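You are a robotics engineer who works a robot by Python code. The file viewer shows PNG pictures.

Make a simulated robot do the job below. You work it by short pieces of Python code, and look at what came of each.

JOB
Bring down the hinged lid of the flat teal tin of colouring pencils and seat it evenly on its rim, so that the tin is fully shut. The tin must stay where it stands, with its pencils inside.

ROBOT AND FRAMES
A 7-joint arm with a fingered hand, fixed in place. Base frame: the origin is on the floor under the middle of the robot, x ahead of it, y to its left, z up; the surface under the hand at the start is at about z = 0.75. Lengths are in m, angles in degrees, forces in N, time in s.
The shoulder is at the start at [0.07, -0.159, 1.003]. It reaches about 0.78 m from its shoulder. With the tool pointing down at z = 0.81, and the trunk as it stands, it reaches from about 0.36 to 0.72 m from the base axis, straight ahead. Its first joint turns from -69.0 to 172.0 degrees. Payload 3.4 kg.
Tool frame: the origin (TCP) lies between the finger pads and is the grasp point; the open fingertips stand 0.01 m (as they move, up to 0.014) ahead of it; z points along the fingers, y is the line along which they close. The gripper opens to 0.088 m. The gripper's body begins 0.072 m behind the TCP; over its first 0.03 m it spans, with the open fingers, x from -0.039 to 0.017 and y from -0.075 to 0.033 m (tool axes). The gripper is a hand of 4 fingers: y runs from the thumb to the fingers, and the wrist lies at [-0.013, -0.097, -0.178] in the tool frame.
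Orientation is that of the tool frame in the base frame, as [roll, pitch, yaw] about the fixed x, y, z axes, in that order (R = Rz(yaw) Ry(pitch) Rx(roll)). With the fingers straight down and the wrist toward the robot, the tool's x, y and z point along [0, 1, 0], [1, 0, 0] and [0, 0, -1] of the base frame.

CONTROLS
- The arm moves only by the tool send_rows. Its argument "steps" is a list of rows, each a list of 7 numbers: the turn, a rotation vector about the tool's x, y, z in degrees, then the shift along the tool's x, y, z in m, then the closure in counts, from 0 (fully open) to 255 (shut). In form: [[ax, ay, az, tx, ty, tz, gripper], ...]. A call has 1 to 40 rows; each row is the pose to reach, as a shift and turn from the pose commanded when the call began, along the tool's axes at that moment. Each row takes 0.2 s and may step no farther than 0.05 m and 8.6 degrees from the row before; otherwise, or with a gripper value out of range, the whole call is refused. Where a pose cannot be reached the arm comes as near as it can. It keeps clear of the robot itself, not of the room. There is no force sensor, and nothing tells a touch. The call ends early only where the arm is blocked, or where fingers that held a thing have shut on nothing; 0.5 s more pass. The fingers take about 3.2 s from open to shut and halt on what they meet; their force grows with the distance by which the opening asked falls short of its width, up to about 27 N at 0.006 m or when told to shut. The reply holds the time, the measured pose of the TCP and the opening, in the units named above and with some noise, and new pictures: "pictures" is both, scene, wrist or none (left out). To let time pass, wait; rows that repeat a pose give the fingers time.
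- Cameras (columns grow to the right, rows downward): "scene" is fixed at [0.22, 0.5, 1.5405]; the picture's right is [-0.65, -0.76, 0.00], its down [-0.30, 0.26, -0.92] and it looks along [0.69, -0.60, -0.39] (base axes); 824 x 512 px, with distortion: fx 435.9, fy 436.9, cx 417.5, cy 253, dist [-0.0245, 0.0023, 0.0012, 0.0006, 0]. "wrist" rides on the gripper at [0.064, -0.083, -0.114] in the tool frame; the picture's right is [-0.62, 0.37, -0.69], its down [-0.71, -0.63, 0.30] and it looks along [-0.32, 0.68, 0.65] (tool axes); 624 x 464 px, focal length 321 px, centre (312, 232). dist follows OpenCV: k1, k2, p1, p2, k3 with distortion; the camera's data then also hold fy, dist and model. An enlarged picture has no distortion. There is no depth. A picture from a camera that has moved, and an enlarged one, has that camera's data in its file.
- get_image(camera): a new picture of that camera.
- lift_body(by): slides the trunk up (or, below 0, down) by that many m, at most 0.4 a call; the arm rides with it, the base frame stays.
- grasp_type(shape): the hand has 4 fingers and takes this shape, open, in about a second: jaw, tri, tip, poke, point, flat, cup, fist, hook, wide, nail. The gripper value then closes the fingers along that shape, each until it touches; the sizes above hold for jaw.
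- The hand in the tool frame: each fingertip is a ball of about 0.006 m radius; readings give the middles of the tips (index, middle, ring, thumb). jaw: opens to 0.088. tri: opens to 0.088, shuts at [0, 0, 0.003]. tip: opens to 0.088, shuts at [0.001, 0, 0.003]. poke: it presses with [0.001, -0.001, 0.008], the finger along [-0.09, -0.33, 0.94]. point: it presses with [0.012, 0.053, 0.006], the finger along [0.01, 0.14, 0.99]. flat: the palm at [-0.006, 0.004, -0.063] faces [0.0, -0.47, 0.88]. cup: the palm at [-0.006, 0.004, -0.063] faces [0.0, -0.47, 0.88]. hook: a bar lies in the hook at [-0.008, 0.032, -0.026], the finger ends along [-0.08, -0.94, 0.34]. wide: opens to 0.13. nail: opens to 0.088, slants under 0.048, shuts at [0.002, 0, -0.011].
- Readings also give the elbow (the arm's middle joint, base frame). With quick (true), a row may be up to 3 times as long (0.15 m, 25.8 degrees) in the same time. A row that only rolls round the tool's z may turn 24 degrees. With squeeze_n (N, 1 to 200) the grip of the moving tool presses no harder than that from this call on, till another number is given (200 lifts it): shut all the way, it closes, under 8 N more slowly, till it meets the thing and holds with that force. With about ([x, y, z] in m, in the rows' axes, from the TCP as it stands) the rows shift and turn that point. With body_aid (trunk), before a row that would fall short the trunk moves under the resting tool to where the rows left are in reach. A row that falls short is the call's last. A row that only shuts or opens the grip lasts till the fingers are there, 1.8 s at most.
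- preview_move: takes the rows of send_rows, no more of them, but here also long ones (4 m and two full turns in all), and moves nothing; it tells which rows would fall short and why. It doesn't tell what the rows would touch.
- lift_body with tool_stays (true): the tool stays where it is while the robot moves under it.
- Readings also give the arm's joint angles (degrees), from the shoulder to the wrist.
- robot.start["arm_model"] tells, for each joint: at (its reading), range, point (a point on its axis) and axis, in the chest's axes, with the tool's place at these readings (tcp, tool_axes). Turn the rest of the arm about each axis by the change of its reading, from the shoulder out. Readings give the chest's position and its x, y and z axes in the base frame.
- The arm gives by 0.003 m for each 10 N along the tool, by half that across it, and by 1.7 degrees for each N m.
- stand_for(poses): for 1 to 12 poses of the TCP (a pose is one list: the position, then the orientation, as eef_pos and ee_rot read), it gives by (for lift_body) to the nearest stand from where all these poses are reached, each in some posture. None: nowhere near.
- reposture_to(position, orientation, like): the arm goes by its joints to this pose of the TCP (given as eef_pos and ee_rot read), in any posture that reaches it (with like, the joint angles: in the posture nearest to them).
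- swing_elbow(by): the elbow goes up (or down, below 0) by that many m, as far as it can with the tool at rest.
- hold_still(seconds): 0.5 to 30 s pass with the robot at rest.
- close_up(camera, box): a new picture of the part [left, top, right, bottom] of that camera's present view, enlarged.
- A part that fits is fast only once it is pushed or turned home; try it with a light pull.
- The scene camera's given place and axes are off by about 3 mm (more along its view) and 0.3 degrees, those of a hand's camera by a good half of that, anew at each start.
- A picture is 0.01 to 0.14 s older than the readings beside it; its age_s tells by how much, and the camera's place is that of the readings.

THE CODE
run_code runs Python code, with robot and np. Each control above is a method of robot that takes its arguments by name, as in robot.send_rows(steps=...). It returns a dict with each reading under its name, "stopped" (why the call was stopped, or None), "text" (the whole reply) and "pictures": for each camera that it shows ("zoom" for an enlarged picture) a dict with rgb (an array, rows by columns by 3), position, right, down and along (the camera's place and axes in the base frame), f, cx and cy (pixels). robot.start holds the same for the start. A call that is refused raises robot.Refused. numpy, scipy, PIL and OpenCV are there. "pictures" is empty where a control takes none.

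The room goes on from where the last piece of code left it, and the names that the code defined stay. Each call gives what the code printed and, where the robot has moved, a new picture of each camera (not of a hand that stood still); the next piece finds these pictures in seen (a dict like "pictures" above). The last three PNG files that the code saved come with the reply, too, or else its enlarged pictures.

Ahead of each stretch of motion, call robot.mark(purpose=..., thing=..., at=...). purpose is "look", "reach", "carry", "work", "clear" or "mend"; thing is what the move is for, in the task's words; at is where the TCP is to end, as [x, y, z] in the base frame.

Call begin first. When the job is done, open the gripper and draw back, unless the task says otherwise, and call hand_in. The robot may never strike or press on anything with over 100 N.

Request:
begin()

```text
The code runs in /workdir/runs/start0.
clock: 0.0
eef_pos: [0.397, -0.3788, 1.0824]
ee_rot: [179.9, -0.1, 90.1]
opening: 0.0874
shape: jaw
fingertips: [[0.0058, 0.0491, 0.0012], [-0.0093, 0.0501, 0.0034], [-0.0227, 0.0498, 0.0], [0.0005, -0.051, 0.0018]]
joint angles: [159.0, 84.2, 67.7, 98.9, -85.5, -98.9, 14.4]
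elbow: [0.0989, -0.4334, 1.0517]
trunk travel left (down, up): [-0.626, 0.214]
chest position: [0.0006, -0.0023, 1.0038]
chest axes: [[1.0, -0.0004, 0.0], [0.0004, 1.0, 0.0019], [0.0, -0.0019, 1.0]]
at 0 s; pictures: scene, wrist
```

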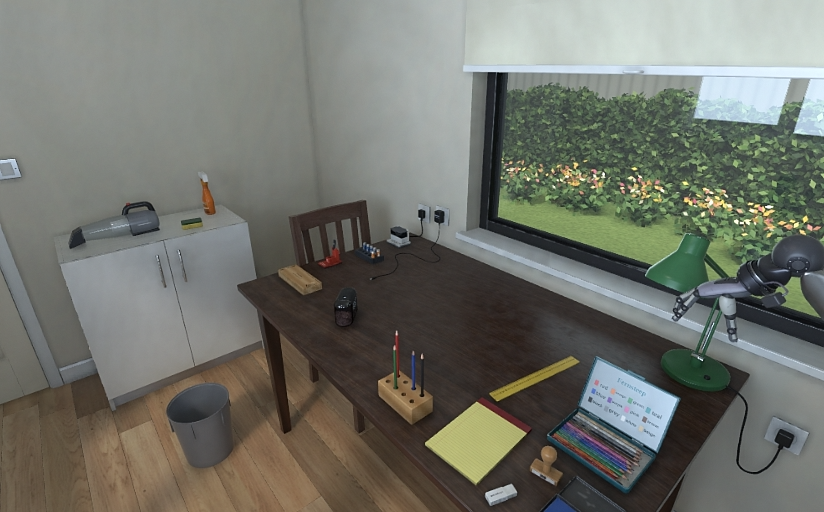

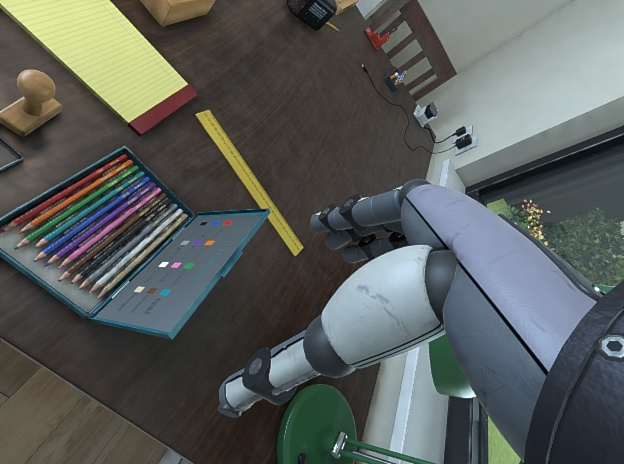

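```python
from PIL import Image
print(robot.start.keys())
for k,v in robot.start['pictures'].items():
    print(k,{a:b for a,b in v.items() if a!='rgb'})
print(robot.start['arm_model'])
z1=robot.close_up(camera='scene',box=[530,345,700,505])
Z1=z1['pictures']['zoom']
print({a:b for a,b in Z1.items() if a!='rgb'},Z1['rgb'].shape)
Image.fromarray(Z1['rgb']).save('z1.png')
z2=robot.close_up(camera='wrist',box=[0,130,290,350])
Z2=z2['pictures']['zoom']
print({a:b for a,b in Z2.items() if a!='rgb'},Z2['rgb'].shape)
Image.fromarray(Z2['rgb']).save('z2.png')
```

```text
dict_keys(['stopped', 'text', 'clock', 'eef_pos', 'ee_rot', 'opening', 'shape', 'fingertips', 'joint angles', 'elbow', 'trunk travel left (down, up)', 'chest position', 'chest axes', 'pictures', 'arm_model'])
scene {'position': array([0.22  , 0.5   , 1.5405]), 'right': array([-0.6544, -0.7562,  0.    ]), 'down': array([-0.298 ,  0.2579, -0.9191]), 'along': array([ 0.695 , -0.6014, -0.3941]), 'f': 435.9, 'cx': 417.5, 'cy': 253.0, 'fy': 436.9, 'dist': array([-0.0245,  0.0023,  0.0012,  0.0006,  0.    ]), 'model': 'radial', 'age_s': 0.02}
wrist {'position': array([ 0.3117, -0.3174,  1.1972]), 'right': array([ 0.3686, -0.6221,  0.6908]), 'down': array([-0.6308, -0.7132, -0.3057]), 'along': array([ 0.6828, -0.3231, -0.6552]), 'f': 321.3, 'cx': 312.0, 'cy': 232.0, 'age_s': 0.026}
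{'at': [159.02, 84.22, 67.65, 98.91, -85.46, -98.92, 14.39], 'range': [[-66.0, 170.0], [-23.0, 147.0], [-147.0, 147.0], [2.0, 144.0], [-164.0, 164.0], [-115.0, 115.0], [-172.0, 172.0]], 'point': [[0.07, -0.0903, 0.0004], [0.07, -0.1569, 0.0006], [0.073, -0.2404, 0.0086], [0.0996, -0.4325, 0.048], [0.1664, -0.437, 0.1193], [0.2997, -0.3878, 0.2583], [0.3328, -0.3879, 0.2144]], 'axis': [[0.0, -1.0, 0.0019], [0.9337, -0.0007, -0.358], [0.036, -0.9947, 0.0958], [-0.7282, 0.0395, 0.6843], [0.6706, 0.2473, 0.6994], [0.1987, -0.9682, 0.1518], [0.6021, -0.0016, -0.7984]], 'slides': [False, False, False, False, False, False, False], 'tcp': [0.3966, -0.3756, 0.0805], 'tool_axes': [[-0.0004, 1.0, -0.0023], [1.0, 0.0004, 0.0003], [0.0003, -0.0023, -1.0]]}
{'position': array([0.22  , 0.5   , 1.5405]), 'right': array([-0.6544, -0.7562,  0.    ]), 'down': array([-0.298 ,  0.2579, -0.9191]), 'along': array([ 0.695 , -0.6014, -0.3941]), 'f': 1366.1, 'cx': -213.9, 'cy': -288.0, 'age_s': 0.02} (511, 824, 3)
{'position': array([ 0.3117, -0.3174,  1.1972]), 'right': array([ 0.3686, -0.6221,  0.6908]), 'down': array([-0.6308, -0.7132, -0.3057]), 'along': array([ 0.6828, -0.3231, -0.6552]), 'f': 677.7, 'cx': 658.0, 'cy': 215.1, 'age_s': 0.026} (464, 624, 3)
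at 0 s; pictures: z1.png, z2.png
```

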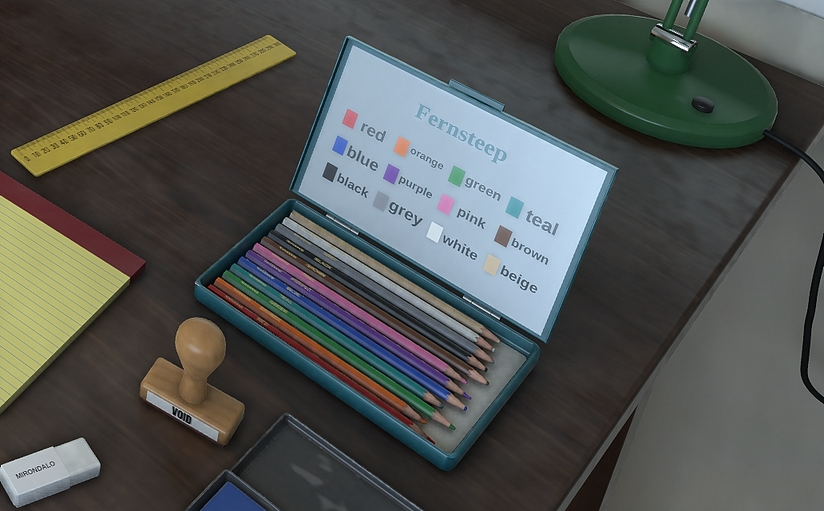

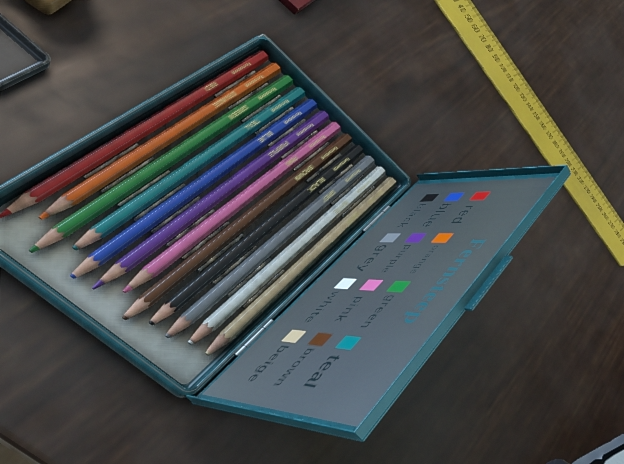

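```python
def ray(C,uv):
    d=np.array(C['along'])+np.array(C['right'])*(uv[0]-C['cx'])/C['f']+np.array(C['down'])*(uv[1]-C['cy'])/C.get('fy',C['f'])
    return np.array(C['position']),d/np.linalg.norm(d)
def tri(*obs):
    A=np.zeros((3,3));b=np.zeros(3);rs=[]
    for C,uv in obs:
        p,d=ray(C,uv);M=np.eye(3)-np.outer(d,d);A+=M;b+=M@p;rs.append((p,M))
    x=np.linalg.solve(A,b)
    return x,[round(float(np.linalg.norm(M@(x-p))),4) for p,M in rs]
def onz(C,uv,z):
    p,d=ray(C,uv);return p+d*(z-p[2])/d[2]
def proj(C,X):
    v=np.array(X)-C['position'];z=v@C['along']
    return np.array([C['cx']+C['f']*(v@C['right'])/z,C['cy']+C.get('fy',C['f'])*(v@C['down'])/z])
np.set_printoptions(precision=4,suppress=True)
for n,a,b in [('lid far',(348,37),(569,167)),('lid near',(618,168),(362,440)),('front far',(195,284),(262,36)),('hinge near',(544,345),(190,396)),('hinge far',(291,196),(413,178))]:
    print(n,*tri((Z1,a),(Z2,b)))
print(onz(Z1,(447,461),0.77))
Za=robot.close_up(camera='scene',box=[540,395,620,465])['pictures']['zoom']
Zb=robot.close_up(camera='scene',box=[595,425,675,500])['pictures']['zoom']
Zc=robot.close_up(camera='scene',box=[585,350,690,420])['pictures']['zoom']
for n,Z in zip('abc',(Za,Zb,Zc)):
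    Image.fromarray(Z['rgb']).save(f'z{n}.png');print(Z['f'],Z['cx'],Z['cy'])
```

```text
lid far [ 0.5943 -0.3968  0.8952] [0.0005, 0.0005]
lid near [ 0.4015 -0.3999  0.894 ] [0.0002, 0.0002]
front far [ 0.5923 -0.2163  0.7651] [0.0004, 0.0004]
hinge near [ 0.4026 -0.3469  0.7702] [0.0005, 0.0005]
hinge far [ 0.5926 -0.3458  0.7696] [0.0003, 0.0003]
[ 0.4045 -0.2086  0.77  ]
3132.6 -763.6 -1020.9
2893.3 -1046.4 -1144.8
3132.6 -1181.8 -697.8
at 0 s; pictures: za.png, zb.png, zc.png
```

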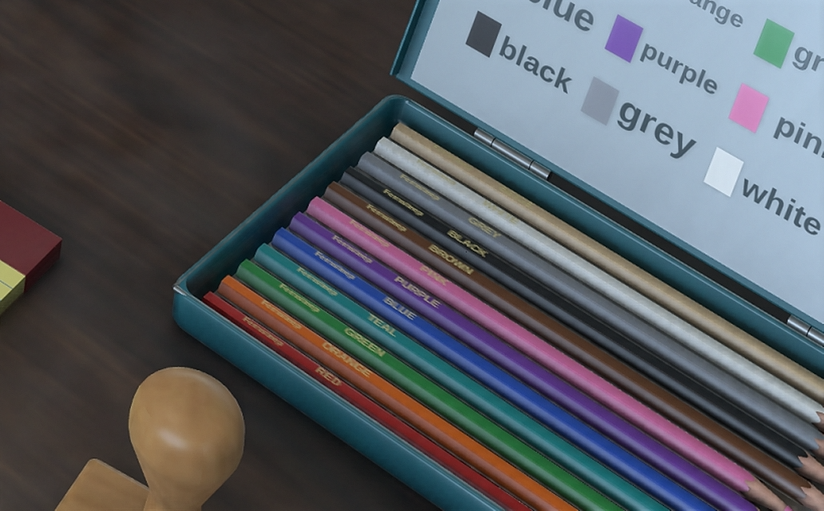

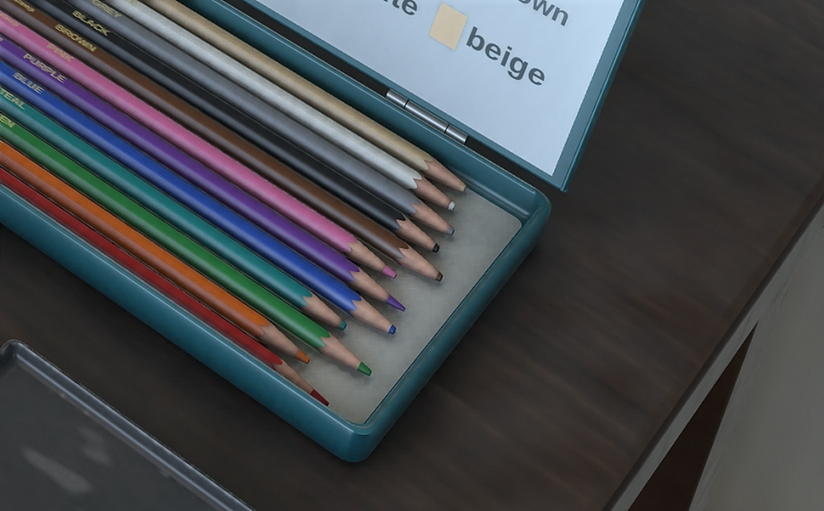

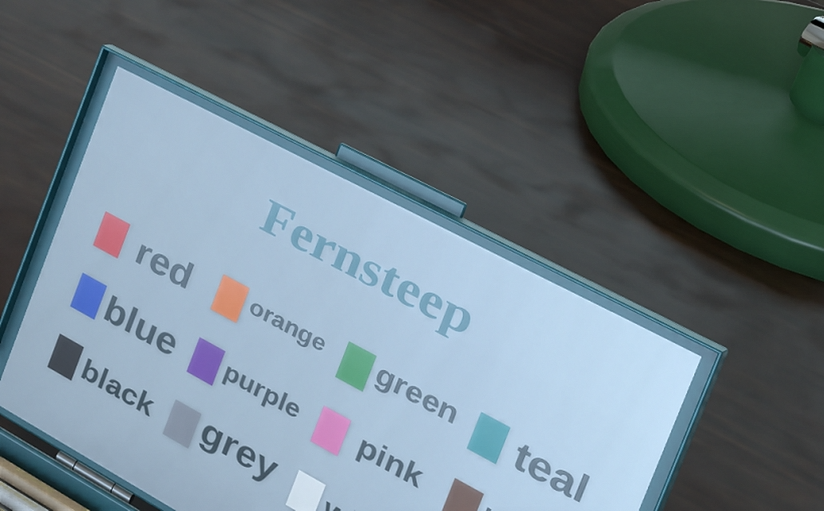

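```python
S0=robot.start['pictures']['scene'];W0=robot.start['pictures']['wrist']
print('lamp base',tri((S0,(695,366)),(W0,(318,440))))
print('lamp pivot',tri((Z1,(673,39)),(W0,(339,446))))
print('stamp top',tri((Z1,(201,343)),(W0,(36,87))))
print('tab',tri((Zc,(343,144)),(Z2,(512,258))),tri((Zc,(466,204)),(Z2,(473,311))))
print('hinge1',tri((Za,(513,153)),(Z2,(378,213))))
print('hinge2',tri((Zb,(427,116)),(Z2,(254,337))))
Zd=robot.close_up(camera='scene',box=[630,215,824,400])['pictures']['zoom']
Ze=robot.close_up(camera='wrist',box=[260,300,560,464])['pictures']['zoom']
Zf=robot.close_up(camera='wrist',box=[150,190,290,345])['pictures']['zoom']
for n,Z in zip('def',(Zd,Ze,Zf)):
    Image.fromarray(Z['rgb']).save(f'z{n}.png');print(Z['f'],Z['cx'],Z['cy'])
```

```text
lamp base (array([ 0.4542, -0.7069,  0.7882]), [0.0053, 0.0053])
lamp pivot (array([ 0.4574, -0.7363,  0.8033]), [0.0012, 0.0012])
stamp top (array([ 0.538 , -0.1327,  0.8126]), [0.0008, 0.0008])
tab (array([ 0.5171, -0.4027,  0.8974]), [0.0002, 0.0002]) (array([ 0.4787, -0.4035,  0.897 ]), [0.0002, 0.0002])
hinge1 (array([ 0.5507, -0.346 ,  0.7727]), [0.0014, 0.0014])
hinge2 (array([ 0.445 , -0.3481,  0.7695]), [0.0, 0.0])
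1182.6 -352.7 106.2
668.4 108.2 -18.6
961.9 587.4 125.7
at 0 s; pictures: zd.png, ze.png, zf.png
```

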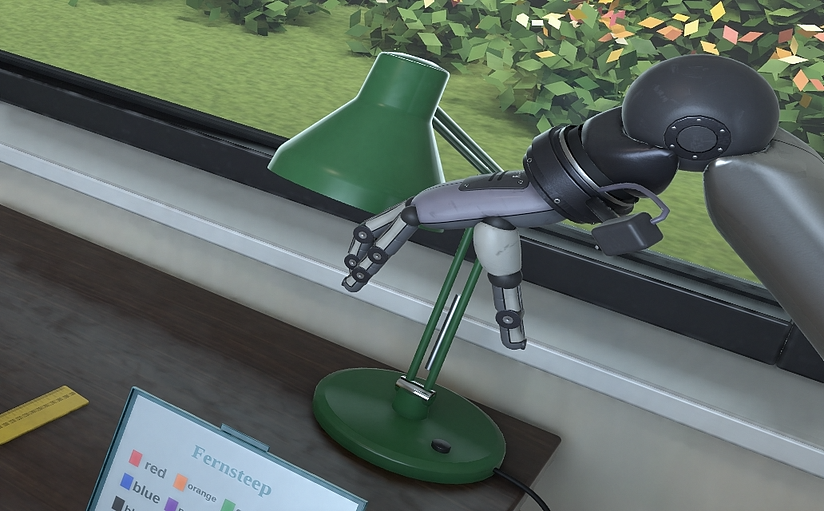

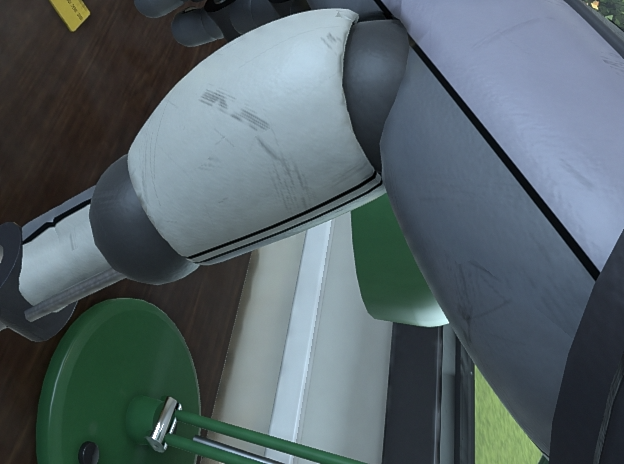

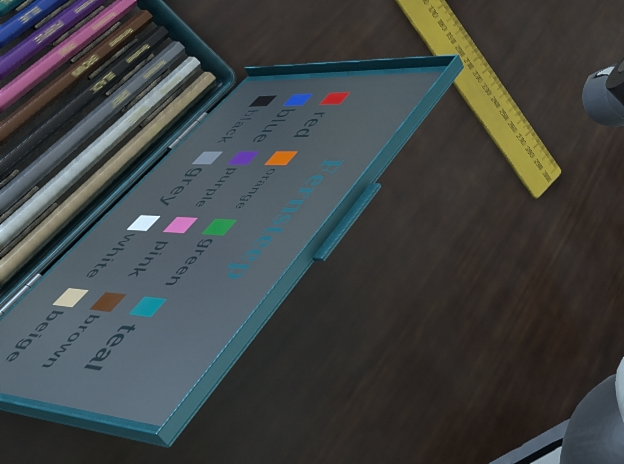

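```python
print('shade top',tri((Zd,(415,62)),(Ze,(408,320))))
print('shade rim ray at y',[ (lambda p,d:p+d*(y-p[1])/d[1])(*ray(Zd,(355,195))) for y in(-0.55,-0.6,-0.65)])
print('lid far outer',tri((Zc,(108,44)),(Zf,(463,64))),'inner',tri((Zc,(102,50)),(Zf,(457,54))))
print('lid near outer',tri((Zc,(727,348)),(Zf,(171,446))),'inner',tri((Zc,(722,353)),(Zf,(163,431))))
print('lid far low inner',tri((Za,(391,73)),(Zf,(245,66))))
for z in (0.75,0.752,0.755): print(z,onz(Zb,(356,461),z),onz(Za,(176,322),z))
for z in (0.765,0.768,0.77): print(z,onz(Zb,(359,432),z),onz(Za,(175,289),z),onz(Za,(395,96),z),onz(Zb,(549,200),z))
print('ruler corner',tri((Z1,(297,55)),(Zf,(541,198))),tri((Z1,(269,35)),(Zf,(562,178))))
```

```text
shade top (array([ 0.4437, -0.5034,  1.1576]), [0.0635, 0.0635])
shade rim ray at y [array([ 0.5052, -0.55  ,  1.0705]), array([ 0.5188, -0.6   ,  1.0481]), array([ 0.5324, -0.65  ,  1.0257])]
lid far outer (array([ 0.5949, -0.3999,  0.8938]), [0.0003, 0.0003]) inner (array([ 0.5946, -0.3946,  0.8948]), [0.0002, 0.0002])
lid near outer (array([ 0.4017, -0.4012,  0.8934]), [0.0001, 0.0001]) inner (array([ 0.4023, -0.3959,  0.895 ]), [0.0009, 0.0009])
lid far low inner (array([ 0.5939, -0.3448,  0.7758]), [0.0001, 0.0001])
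0.75 [ 0.4057 -0.2211  0.75  ] [ 0.5921 -0.2198  0.75  ]
0.752 [ 0.4052 -0.2193  0.752 ] [ 0.5912 -0.218   0.752 ]
0.755 [ 0.4045 -0.2165  0.755 ] [ 0.5897 -0.2153  0.755 ]
0.765 [ 0.4061 -0.2176  0.765 ] [ 0.5929 -0.2174  0.765 ] [ 0.5925 -0.3478  0.765 ] [ 0.4047 -0.3484  0.765 ]
0.768 [ 0.4053 -0.2148  0.768 ] [ 0.5915 -0.2147  0.768 ] [ 0.5911 -0.3446  0.768 ] [ 0.404  -0.3451  0.768 ]
0.77 [ 0.4049 -0.213   0.77  ] [ 0.5905 -0.2128  0.77  ] [ 0.5901 -0.3424  0.77  ] [ 0.4035 -0.3429  0.77  ]
ruler corner (array([ 0.6938, -0.5321,  0.7548]), [0.0015, 0.0015]) (array([ 0.7263, -0.5415,  0.751 ]), [0.0012, 0.0012])
at 0 s; pictures: none, as the robot has not moved
```

```python
Zg=robot.close_up(camera='scene',box=[635,225,745,305])['pictures']['zoom']
Zh=robot.close_up(camera='wrist',box=[400,320,520,410])['pictures']['zoom']
Zi=robot.close_up(camera='wrist',box=[400,170,624,340])['pictures']['zoom']
for n,Z in zip('ghi',(Zg,Zh,Zi)):
    Image.fromarray(Z['rgb']).save(f'z{n}.png');print(Z['f'],Z['cx'],Z['cy'])
```

```text
2757.8 -1328.5 180.7
1656.7 -451.0 -453.7
877.1 -227.6 169.2
at 0 s; pictures: zg.png, zh.png, zi.png
```

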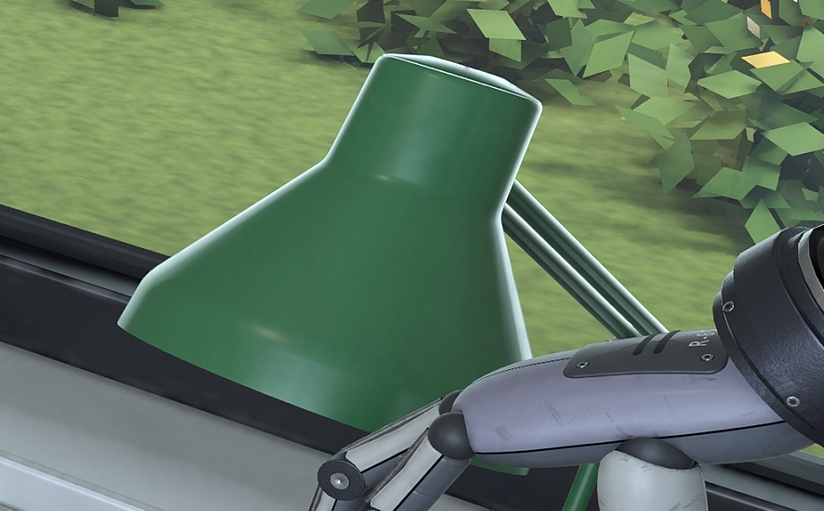

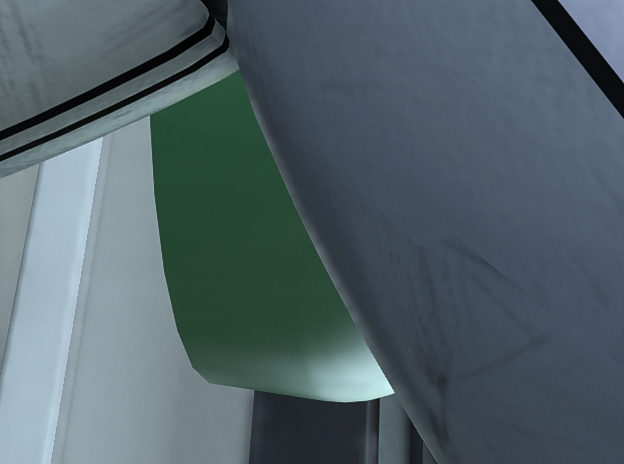

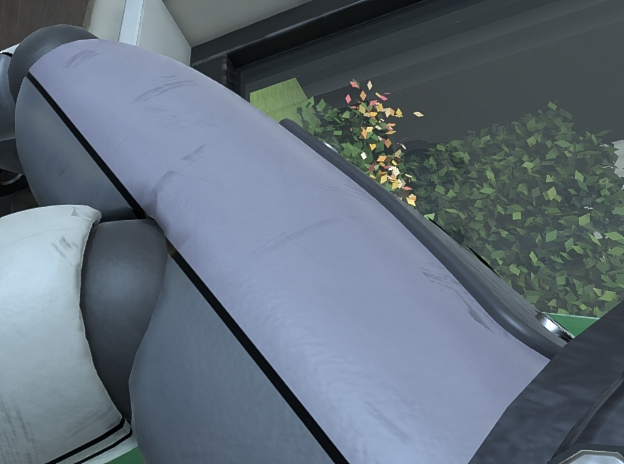

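```python
from scipy.optimize import least_squares
from scipy.spatial.transform import Rotation as Rot
og=[(118,324),(180,358),(250,388),(310,410),(365,429),(490,469),(527,474)]
oh=[(150,120),(154,200),(164,273),(178,330),(193,367),(208,382)]
def circ(p):
    R=Rot.from_rotvec([p[4],p[5],0]).as_matrix();t=np.linspace(0,2*np.pi,3000)
    return p[:3]+p[3]*(np.outer(np.cos(t),R[:,0])+np.outer(np.sin(t),R[:,1]))
def pm(C,X):
    v=X-C['position'];z=v@C['along'];return np.c_[C['cx']+C['f']*(v@C['right'])/z,C['cy']+C['f']*(v@C['down'])/z]
def res(p):
    X=circ(p);a=pm(Zg,X);b=pm(Zh,X)
    return [np.linalg.norm(a-o,axis=1).min() for o in og]+[np.linalg.norm(b-o,axis=1).min() for o in oh]+[a[:,0].min()-118,b[:,1].max()-384,0.3*(a[:,0].max()-535)]
for y in(-0.55,-0.62,-0.7):
    p,d=ray(Zg,(325,398));c=p+d*(y-p[1])/d[1]
    r=least_squares(res,[*c,0.07,0.2,0],diff_step=1e-3,x_scale=[.01]*4+[.1,.1]);print(r.x,r.cost,circ(r.x).min(0),circ(r.x).max(0))
```

```text
[ 0.5031 -0.5321  1.073   0.0666  0.3659 -0.0662] 165.74733946941313 [ 0.4366 -0.5943  1.0488] [ 0.5695 -0.47    1.0972]
[ 0.4888 -0.4989  1.0907  0.0694  0.3504 -0.0415] 42.07187077543227 [ 0.4194 -0.5641  1.0667] [ 0.5581 -0.4338  1.1147]
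[ 0.5031 -0.5321  1.073   0.0666  0.3659 -0.0662] 166.44031875687762 [ 0.4367 -0.5943  1.0488] [ 0.5695 -0.47    1.0971]
at 0 s; pictures: none, as the robot has not moved
```

```python
Zj=robot.close_up(camera='wrist',box=[520,250,624,330])['pictures']['zoom']
Image.fromarray(Zj['rgb']).save('zj.png')
Zk=robot.close_up(camera='wrist',box=[320,370,540,464])['pictures']['zoom']
Image.fromarray(Zk['rgb']).save('zk.png')
import cv2
def ring(c,R,h,r,n=200):
    t=np.linspace(0,2*np.pi,n);return c+h*R[:,2]+r*(np.outer(np.cos(t),R[:,0])+np.outer(np.sin(t),R[:,1]))
def sd(P,pts):
    from scipy.spatial import ConvexHull
    E=ConvexHull(P).equations
    return list((np.array(pts,float)@E[:,:2].T+E[:,2]).max(1))
def model(p):
    c=p[:3];R=Rot.from_rotvec([p[3],p[4],0]).as_matrix()
    r0,h1,r1,h2,r2,h3=p[5:]
    return np.vstack([ring(c,R,0,r0),ring(c,R,h1,r1),ring(c,R,h2,r2)]),np.vstack([ring(c,R,h2,r2),ring(c,R,h3,r2*0.95)])
def res2(p):
    A,B=model(p)
    return sd(pm(Zg,A),og+[(146,274),(160,262),(240,210),(320,163),(503,225),(515,290),(528,356)])+sd(pm(Zg,B),[(328,155),(352,108),(378,60),(541,104),(522,160),(503,210),(430,56),(510,83)])+sd(pm(Zh,A),oh+[(270,392),(345,402),(394,393)])+[2*x for x in sd(pm(Zi,B),[(556,314),(596,318)])]
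for y in(-0.5,-0.56,-0.62,-0.7):
    p,d=ray(Zg,(325,398));c=p+d*(y-p[1])/d[1]
    r=least_squares(res2,[*c,0.3,0,0.07,0.02,0.068,0.08,0.03,0.12],x_scale=[.01]*3+[.1,.1]+[.01]*6)
    A,B=model(r.x);print(r.x,r.cost,A.min(0),A.max(0))
print(np.round(r.fun,1))
```

```text
[ 0.4993 -0.5207  1.0798  0.3579 -0.0672  0.0684  0.0195  0.0661  0.0817
  0.0273  0.1243] 35.929977174599664 [ 0.431  -0.5894  1.0555] [ 0.5675 -0.4566  1.1659]
[ 0.498  -0.5275  1.0981  0.3579 -0.0672  0.0661 -0.0195  0.0684  0.0622
  0.0273  0.1048] 35.929977174602335 [ 0.431  -0.5894  1.0555] [ 0.5675 -0.4566  1.1659]
[ 0.5016 -0.5271  1.0815  0.3028 -0.1     0.0723  0.1322 -0.0004  0.0778
  0.0278  0.1198] 481.5425904390681 [ 0.4297 -0.5961  1.0588] [ 0.5735 -0.4581  1.2071]
[ 0.4993 -0.5207  1.0798  0.3579 -0.0672  0.0684  0.0195 -0.0661  0.0817
  0.0273  0.1243] 35.868848732171024 [ 0.431  -0.5894  1.0555] [ 0.5675 -0.4566  1.1659]
[-1.9 -0.2  0.2 -1.1 -2.3 -2.5 -0.7 -2.   0.7  1.6 -1.6  1.4 -0.8 -2.2
  1.   0.8 -0.8 -4.4  0.4  2.8  0.9 -0.8  0.9  1.8  0.9 -0.5 -0.3 -0.1
  0.5 -0.2  1.   0.2 -0.1]
at 0 s; pictures: zj.png, zk.png
```

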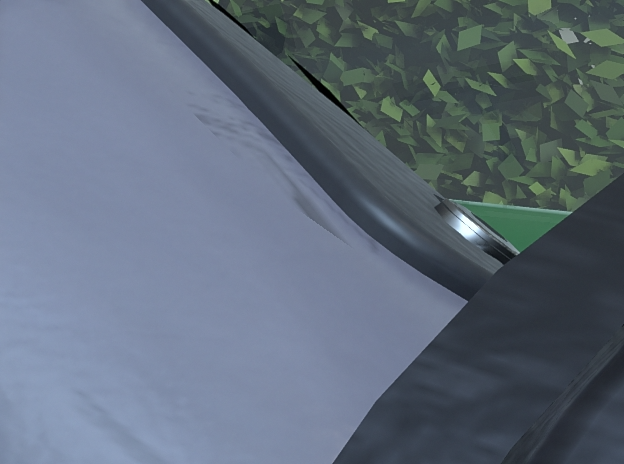

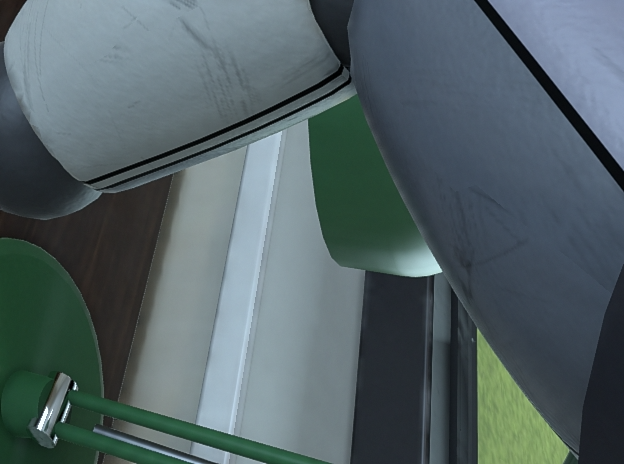

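```python
robot.mark(purpose='reach',thing='hinged lid of the teal pencil tin',at=[0.485,-0.422,0.878])
r=robot.grasp_type(shape='poke');print(r['text'])
Zl=robot.close_up(camera='scene',box=[660,250,800,350])['pictures']['zoom']
Image.fromarray(Zl['rgb']).save('zl.png')
```

```text
clock: 1.6
eef_pos: [0.397, -0.3784, 1.0827]
ee_rot: [179.9, -0.1, 90.1]
opening: 0.0
shape: poke
fingertips: [[0.0, 0.0063, 0.0044], [-0.0084, -0.0027, -0.0349], [-0.0212, -0.006, -0.0411], [0.0096, 0.002, -0.0321]]
joint angles: [159.0, 84.2, 67.7, 98.9, -85.4, -98.9, 14.4]
elbow: [0.0993, -0.4367, 1.0484]
trunk travel left (down, up): [-0.626, 0.214]
chest position: [0.0006, -0.0023, 1.0038]
chest axes: [[1.0, 0.0, 0.0], [0.0, 1.0, 0.0019], [0.0, -0.0019, 1.0]]
at 2 s; pictures: scene, wrist, zl.png
```

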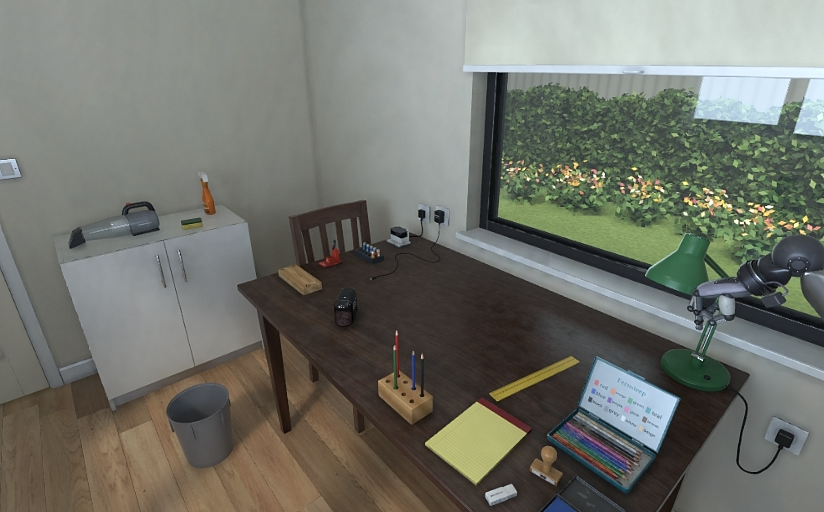

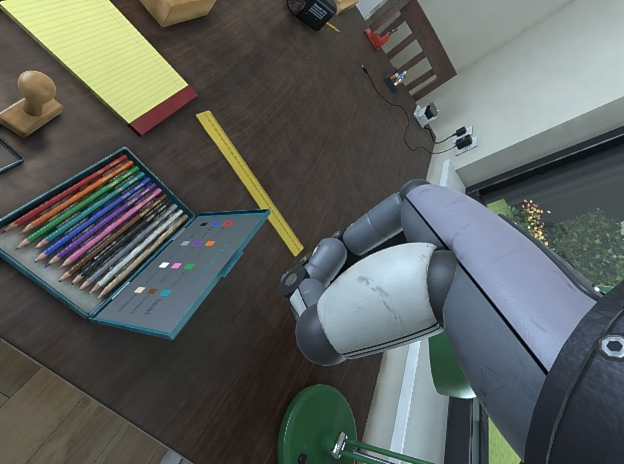

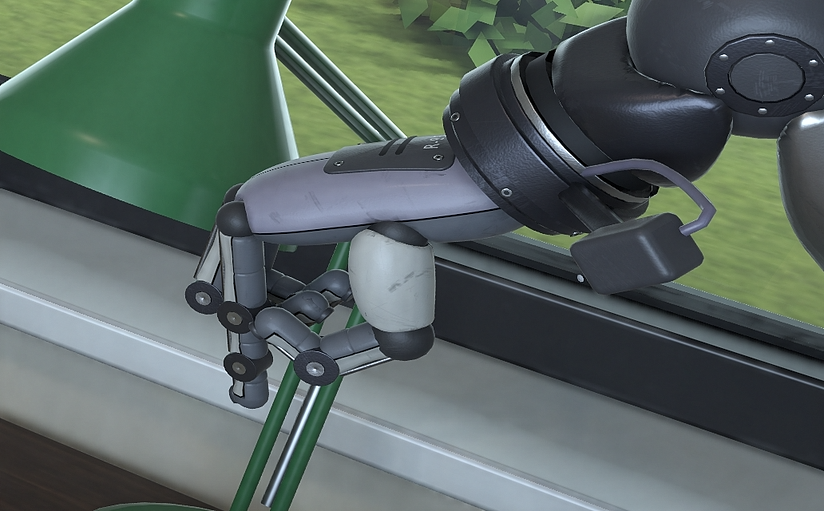

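```python
Zm=robot.close_up(camera='wrist',box=[260,220,380,330])['pictures']['zoom']
Image.fromarray(Zm['rgb']).save('zm.png')
x,e=tri((Zl,(316,369)),(seen['wrist'],(290,281)));print('thumb disc rel TCP',x-np.array(r['eef_pos']),e)
def Rb(yaw=0): return Rot.from_euler('xyz',[180,0,90+yaw],degrees=True)
cmd=[np.array([0.397,-0.3786,1.0825]),Rot.from_euler('xyz',[179.9,-0.1,90.1],degrees=True)]
def rows(poses):
    p0,R0=cmd
    return [[*map(float,(R0.inv()*R).as_rotvec(degrees=True)),*map(float,R0.inv().apply(np.array(p)-p0)),0] for p,R in poses]
def go(poses,**k):
    out=robot.send_rows(steps=rows(poses),**k);cmd[0]=np.array(poses[-1][0]);cmd[1]=poses[-1][1];print(out['text']);return out
TIP=np.array([0,0.0063,0.0044])
def tcp(tip,R): return np.array(tip)-R.apply(TIP)
R1=Rb(-10)
end=tcp([0.488,-0.419,0.887],R1);print(end)
P=[cmd[0],np.array([0.42,-0.382,1.0]),np.array([end[0],end[1]-0.002,0.97]),end]
def bez(P,t): return (1-t)**3*P[0]+3*(1-t)**2*t*P[1]+3*(1-t)*t*t*P[2]+t**3*P[3]
ts=[0.06,0.17,0.31,0.46,0.61,0.74,0.85,0.94,1.0]
reach=[(bez(P,t),Rb(-10*min(1,t/0.7))) for t in ts]
for p,_ in reach: print(p)
HY,HZ=-0.3475,0.769
def arc(th,rho,off,x=0.488):
    t=np.radians(th);return np.array([x,HY+rho*np.cos(t)-off*np.sin(t),HZ+rho*np.sin(t)+off*np.cos(t)])
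test=reach+[(tcp(arc(th,0.125,0.007),R1),R1) for th in range(110,-5,-10)]
print(robot.preview_move(steps=rows(test))['text'])
```

```text
thumb disc rel TCP [-0.0159  0.0133  0.0224] [0.0002, 0.0002]
[ 0.4818 -0.4179  0.8914]
[ 0.4015 -0.3796  1.0682]
[ 0.4116 -0.383   1.0445]
[ 0.4266 -0.3895  1.0179]
[ 0.4436 -0.398   0.9921]
[ 0.4596 -0.4065  0.9672]
[ 0.471  -0.4127  0.9446]
[ 0.478  -0.4164  0.9238]
[ 0.4812 -0.4179  0.905 ]
[ 0.4818 -0.4179  0.8914]
every row is in reach
fingertips at the last pose, as now bent (base frame): [[0.487, -0.222, 0.776], [0.478, -0.229, 0.815], [0.472, -0.241, 0.821], [0.485, -0.212, 0.812]]
at 2 s; pictures: scene, wrist, zm.png
```

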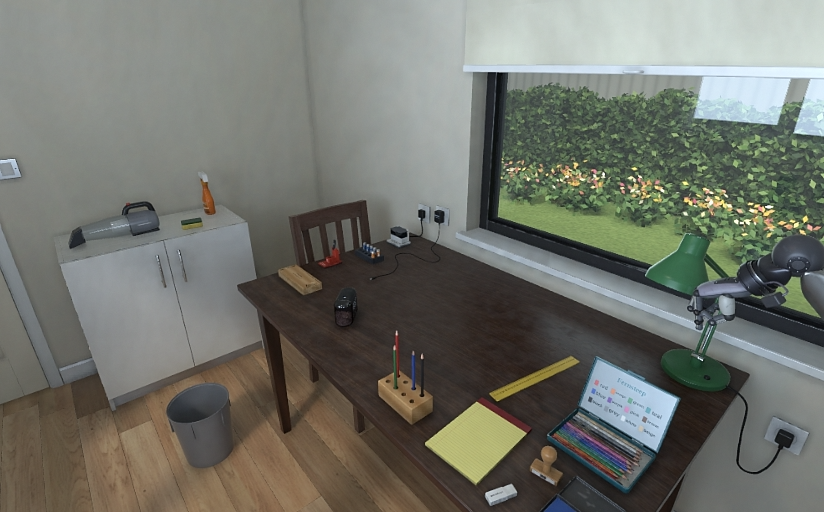

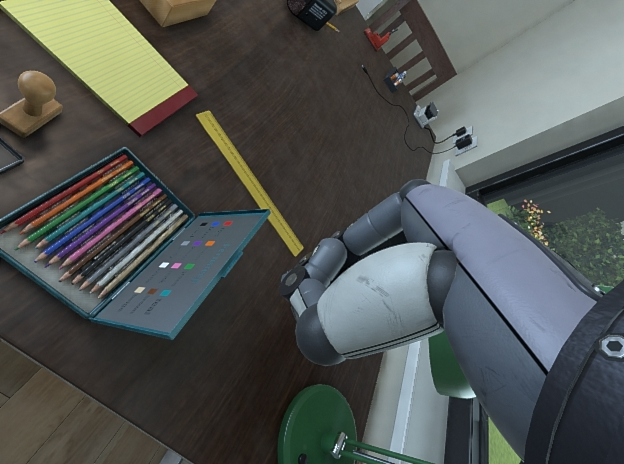

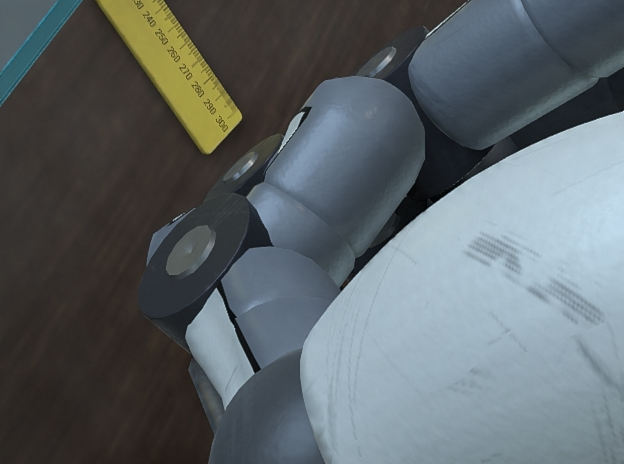

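```python
end=tcp([0.488,-0.419,0.885],R1);P[3]=end
reach=[(bez(P,t),Rb(-10*min(1,t/0.7))) for t in ts]
robot.mark(purpose='reach',thing='hinged lid of the teal pencil tin',at=[float(v) for v in end])
r=go(reach)
Zn=robot.close_up(camera='scene',box=[580,230,780,440])['pictures']['zoom']
Image.fromarray(Zn['rgb']).save('zn.png')
Zo=robot.close_up(camera='scene',box=[605,340,685,395])['pictures']['zoom']
Image.fromarray(Zo['rgb']).save('zo.png')
```

```text
clock: 5.0
eef_pos: [0.4828, -0.4192, 0.8896]
ee_rot: [-179.8, 0.0, 80.0]
opening: 0.0
shape: poke
fingertips: [[0.0018, 0.0012, 0.0027], [-0.0086, -0.0019, -0.0399], [-0.0216, -0.0063, -0.0456], [0.005, -0.002, -0.0356]]
joint angles: [142.0, 90.1, 49.8, 100.7, -101.2, -67.2, 22.1]
elbow: [0.0955, -0.4401, 1.0085]
joints allow a turn about the tool's z of: [160.0, -110.0]
trunk travel left (down, up): [-0.626, 0.214]
chest position: [0.0007, -0.0023, 1.0038]
chest axes: [[1.0, 0.0, -0.0001], [0.0, 1.0, 0.0019], [0.0001, -0.0019, 1.0]]
at 5 s; pictures: scene, wrist, zn.png, zo.png
```

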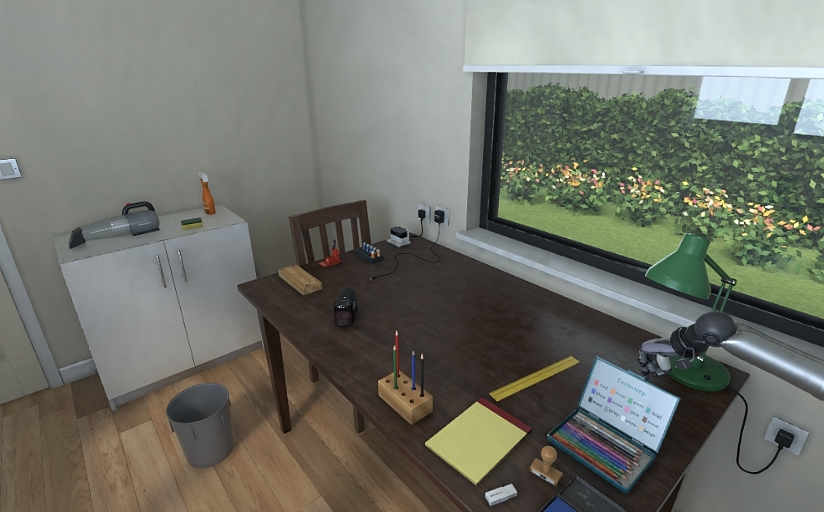

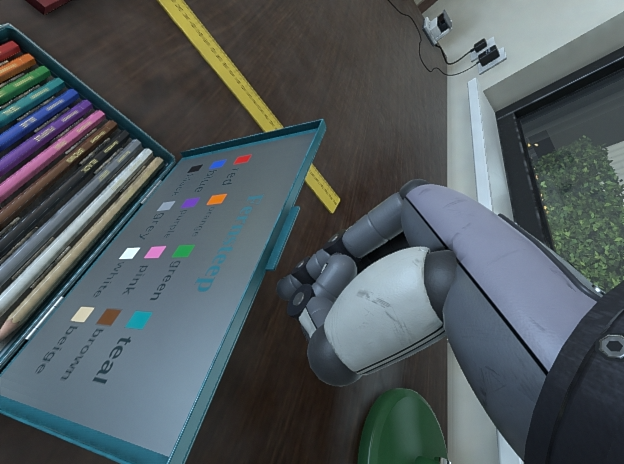

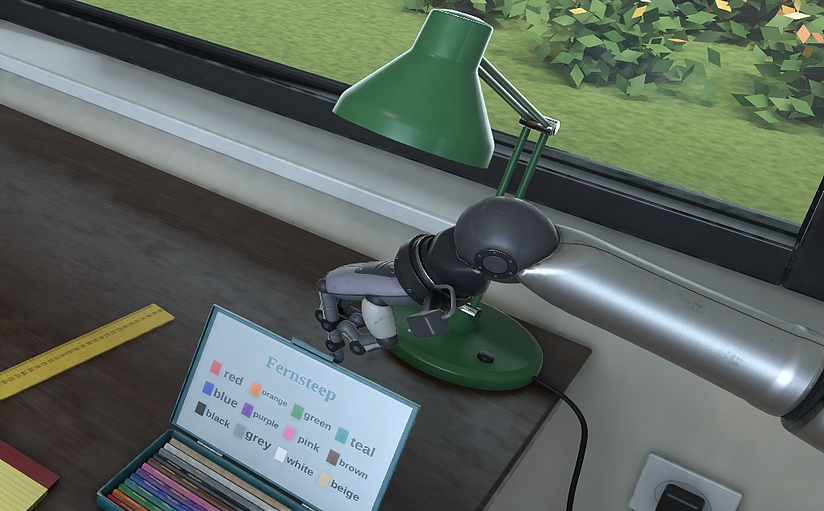

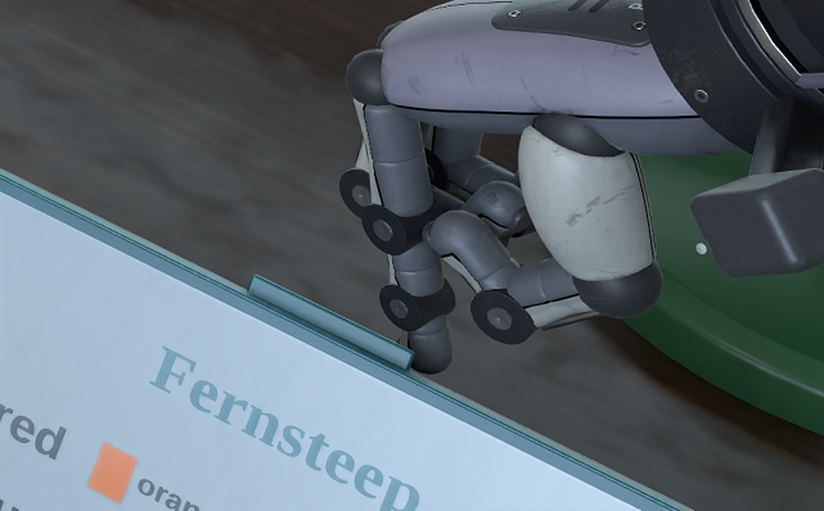

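```python
TIP=np.array([0.0018,0.0012,0.0027])
def tippath(th):
    x=np.interp(th,[0,90,113],[0.498,0.488,0.485])
    if th>=90: return arc(th,0.1395,0.0015,x)+np.array([0,-0.0065,-0.012])
    return arc(th,np.interp(th,[0,50,90],[0.121,0.122,0.1275]),0.0075,x)
ths=[113,109,104,98,92,86,80,74,68,62,56]
path=[(tcp(tippath(t),R1),R1) for t in ths]
robot.mark(purpose='work',thing='hinged lid of the teal pencil tin',at=[float(v) for v in path[-1][0]])
r=go(path)
Zn=robot.close_up(camera='scene',box=[530,345,700,505])['pictures']['zoom']
Image.fromarray(Zn['rgb']).save('zn.png')
```

```text
clock: 8.2
eef_pos: [0.49, -0.2862, 0.8776]
ee_rot: [-179.8, 0.0, 80.1]
opening: 0.0
shape: poke
fingertips: [[0.0018, 0.0012, 0.0027], [-0.0086, -0.0019, -0.0399], [-0.0216, -0.0063, -0.0456], [0.005, -0.002, -0.0356]]
joint angles: [135.9, 77.9, 49.8, 116.6, -108.0, -65.8, 51.4]
elbow: [0.1346, -0.4297, 1.0476]
joints allow a turn about the tool's z of: [200.0, -190.0]
trunk travel left (down, up): [-0.626, 0.214]
chest position: [0.0009, -0.0021, 1.0041]
chest axes: [[1.0, 0.0, -0.0003], [0.0, 1.0, 0.0017], [0.0003, -0.0017, 1.0]]
at 8 s; pictures: scene, wrist, zn.png
```

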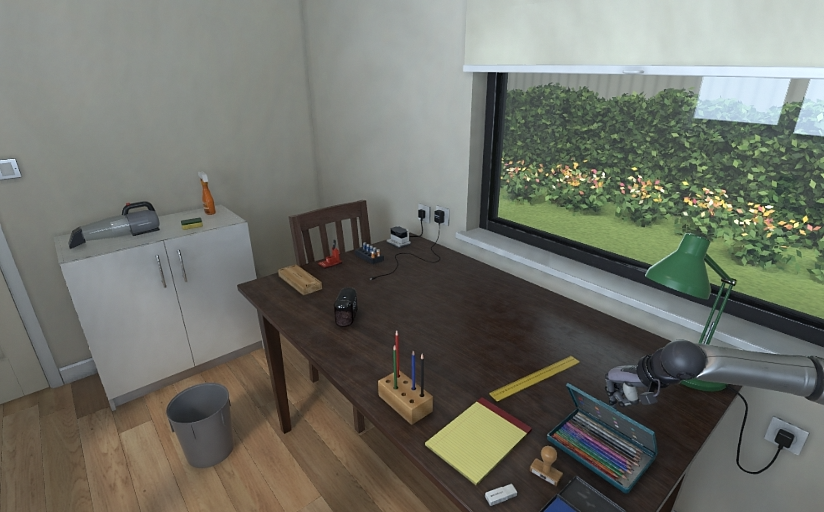

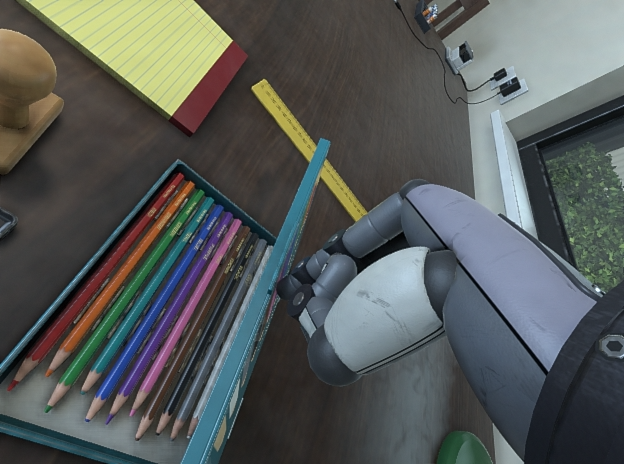

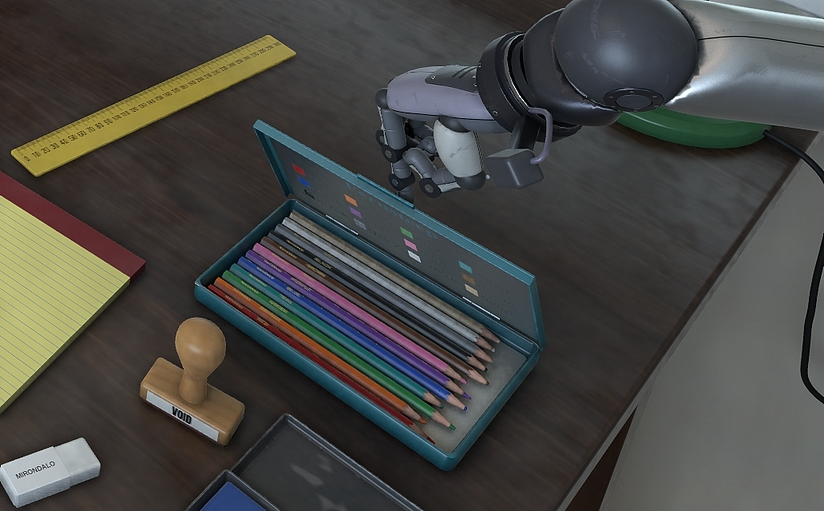

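```python
x,e=tri((Zn,(258,120)),(seen['wrist'],(330,141)));print('lid far outer',x,e,np.degrees(np.arctan2(x[2]-HZ,x[1]-HY)),np.hypot(x[2]-HZ,x[1]-HY))
ths=[51,44,37,30,23,16,10,6,3,1.2,0]
path=[(tcp(tippath(t),R1),R1) for t in ths]
print(path[-1][0])
robot.mark(purpose='work',thing='hinged lid of the teal pencil tin',at=[float(v) for v in path[-1][0]])
r=go(path)
Zn=robot.close_up(camera='scene',box=[530,345,700,505])['pictures']['zoom']
Za2=robot.close_up(camera='scene',box=[540,395,620,465])['pictures']['zoom']
Zb2=robot.close_up(camera='scene',box=[595,425,675,500])['pictures']['zoom']
for n,Z in zip('nab',(Zn,Za2,Zb2)): Image.fromarray(Z['rgb']).save(f'z{n}2.png')
```

```text
lid far outer [ 0.5945 -0.2745  0.8807] [0.0005, 0.0005] 56.84034985487311 0.13347035233293922
[ 0.4965 -0.2281  0.7792]
clock: 10.8
eef_pos: [0.4962, -0.2292, 0.7788]
ee_rot: [-179.8, 0.0, 80.0]
opening: 0.0
shape: poke
fingertips: [[0.0018, 0.0012, 0.0027], [-0.0086, -0.0019, -0.0399], [-0.0216, -0.0063, -0.0456], [0.005, -0.002, -0.0356]]
joint angles: [122.1, 66.3, 44.2, 119.4, -124.8, -55.0, 75.7]
elbow: [0.1936, -0.4073, 1.0564]
joints allow a turn about the tool's z of: [190.0, -210.0]
trunk travel left (down, up): [-0.626, 0.214]
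chest position: [0.001, -0.0019, 1.0041]
chest axes: [[1.0, 0.0, -0.0004], [0.0, 1.0, 0.0015], [0.0004, -0.0015, 1.0]]
at 11 s; pictures: scene, wrist, zn2.png, za2.png, zb2.png
```

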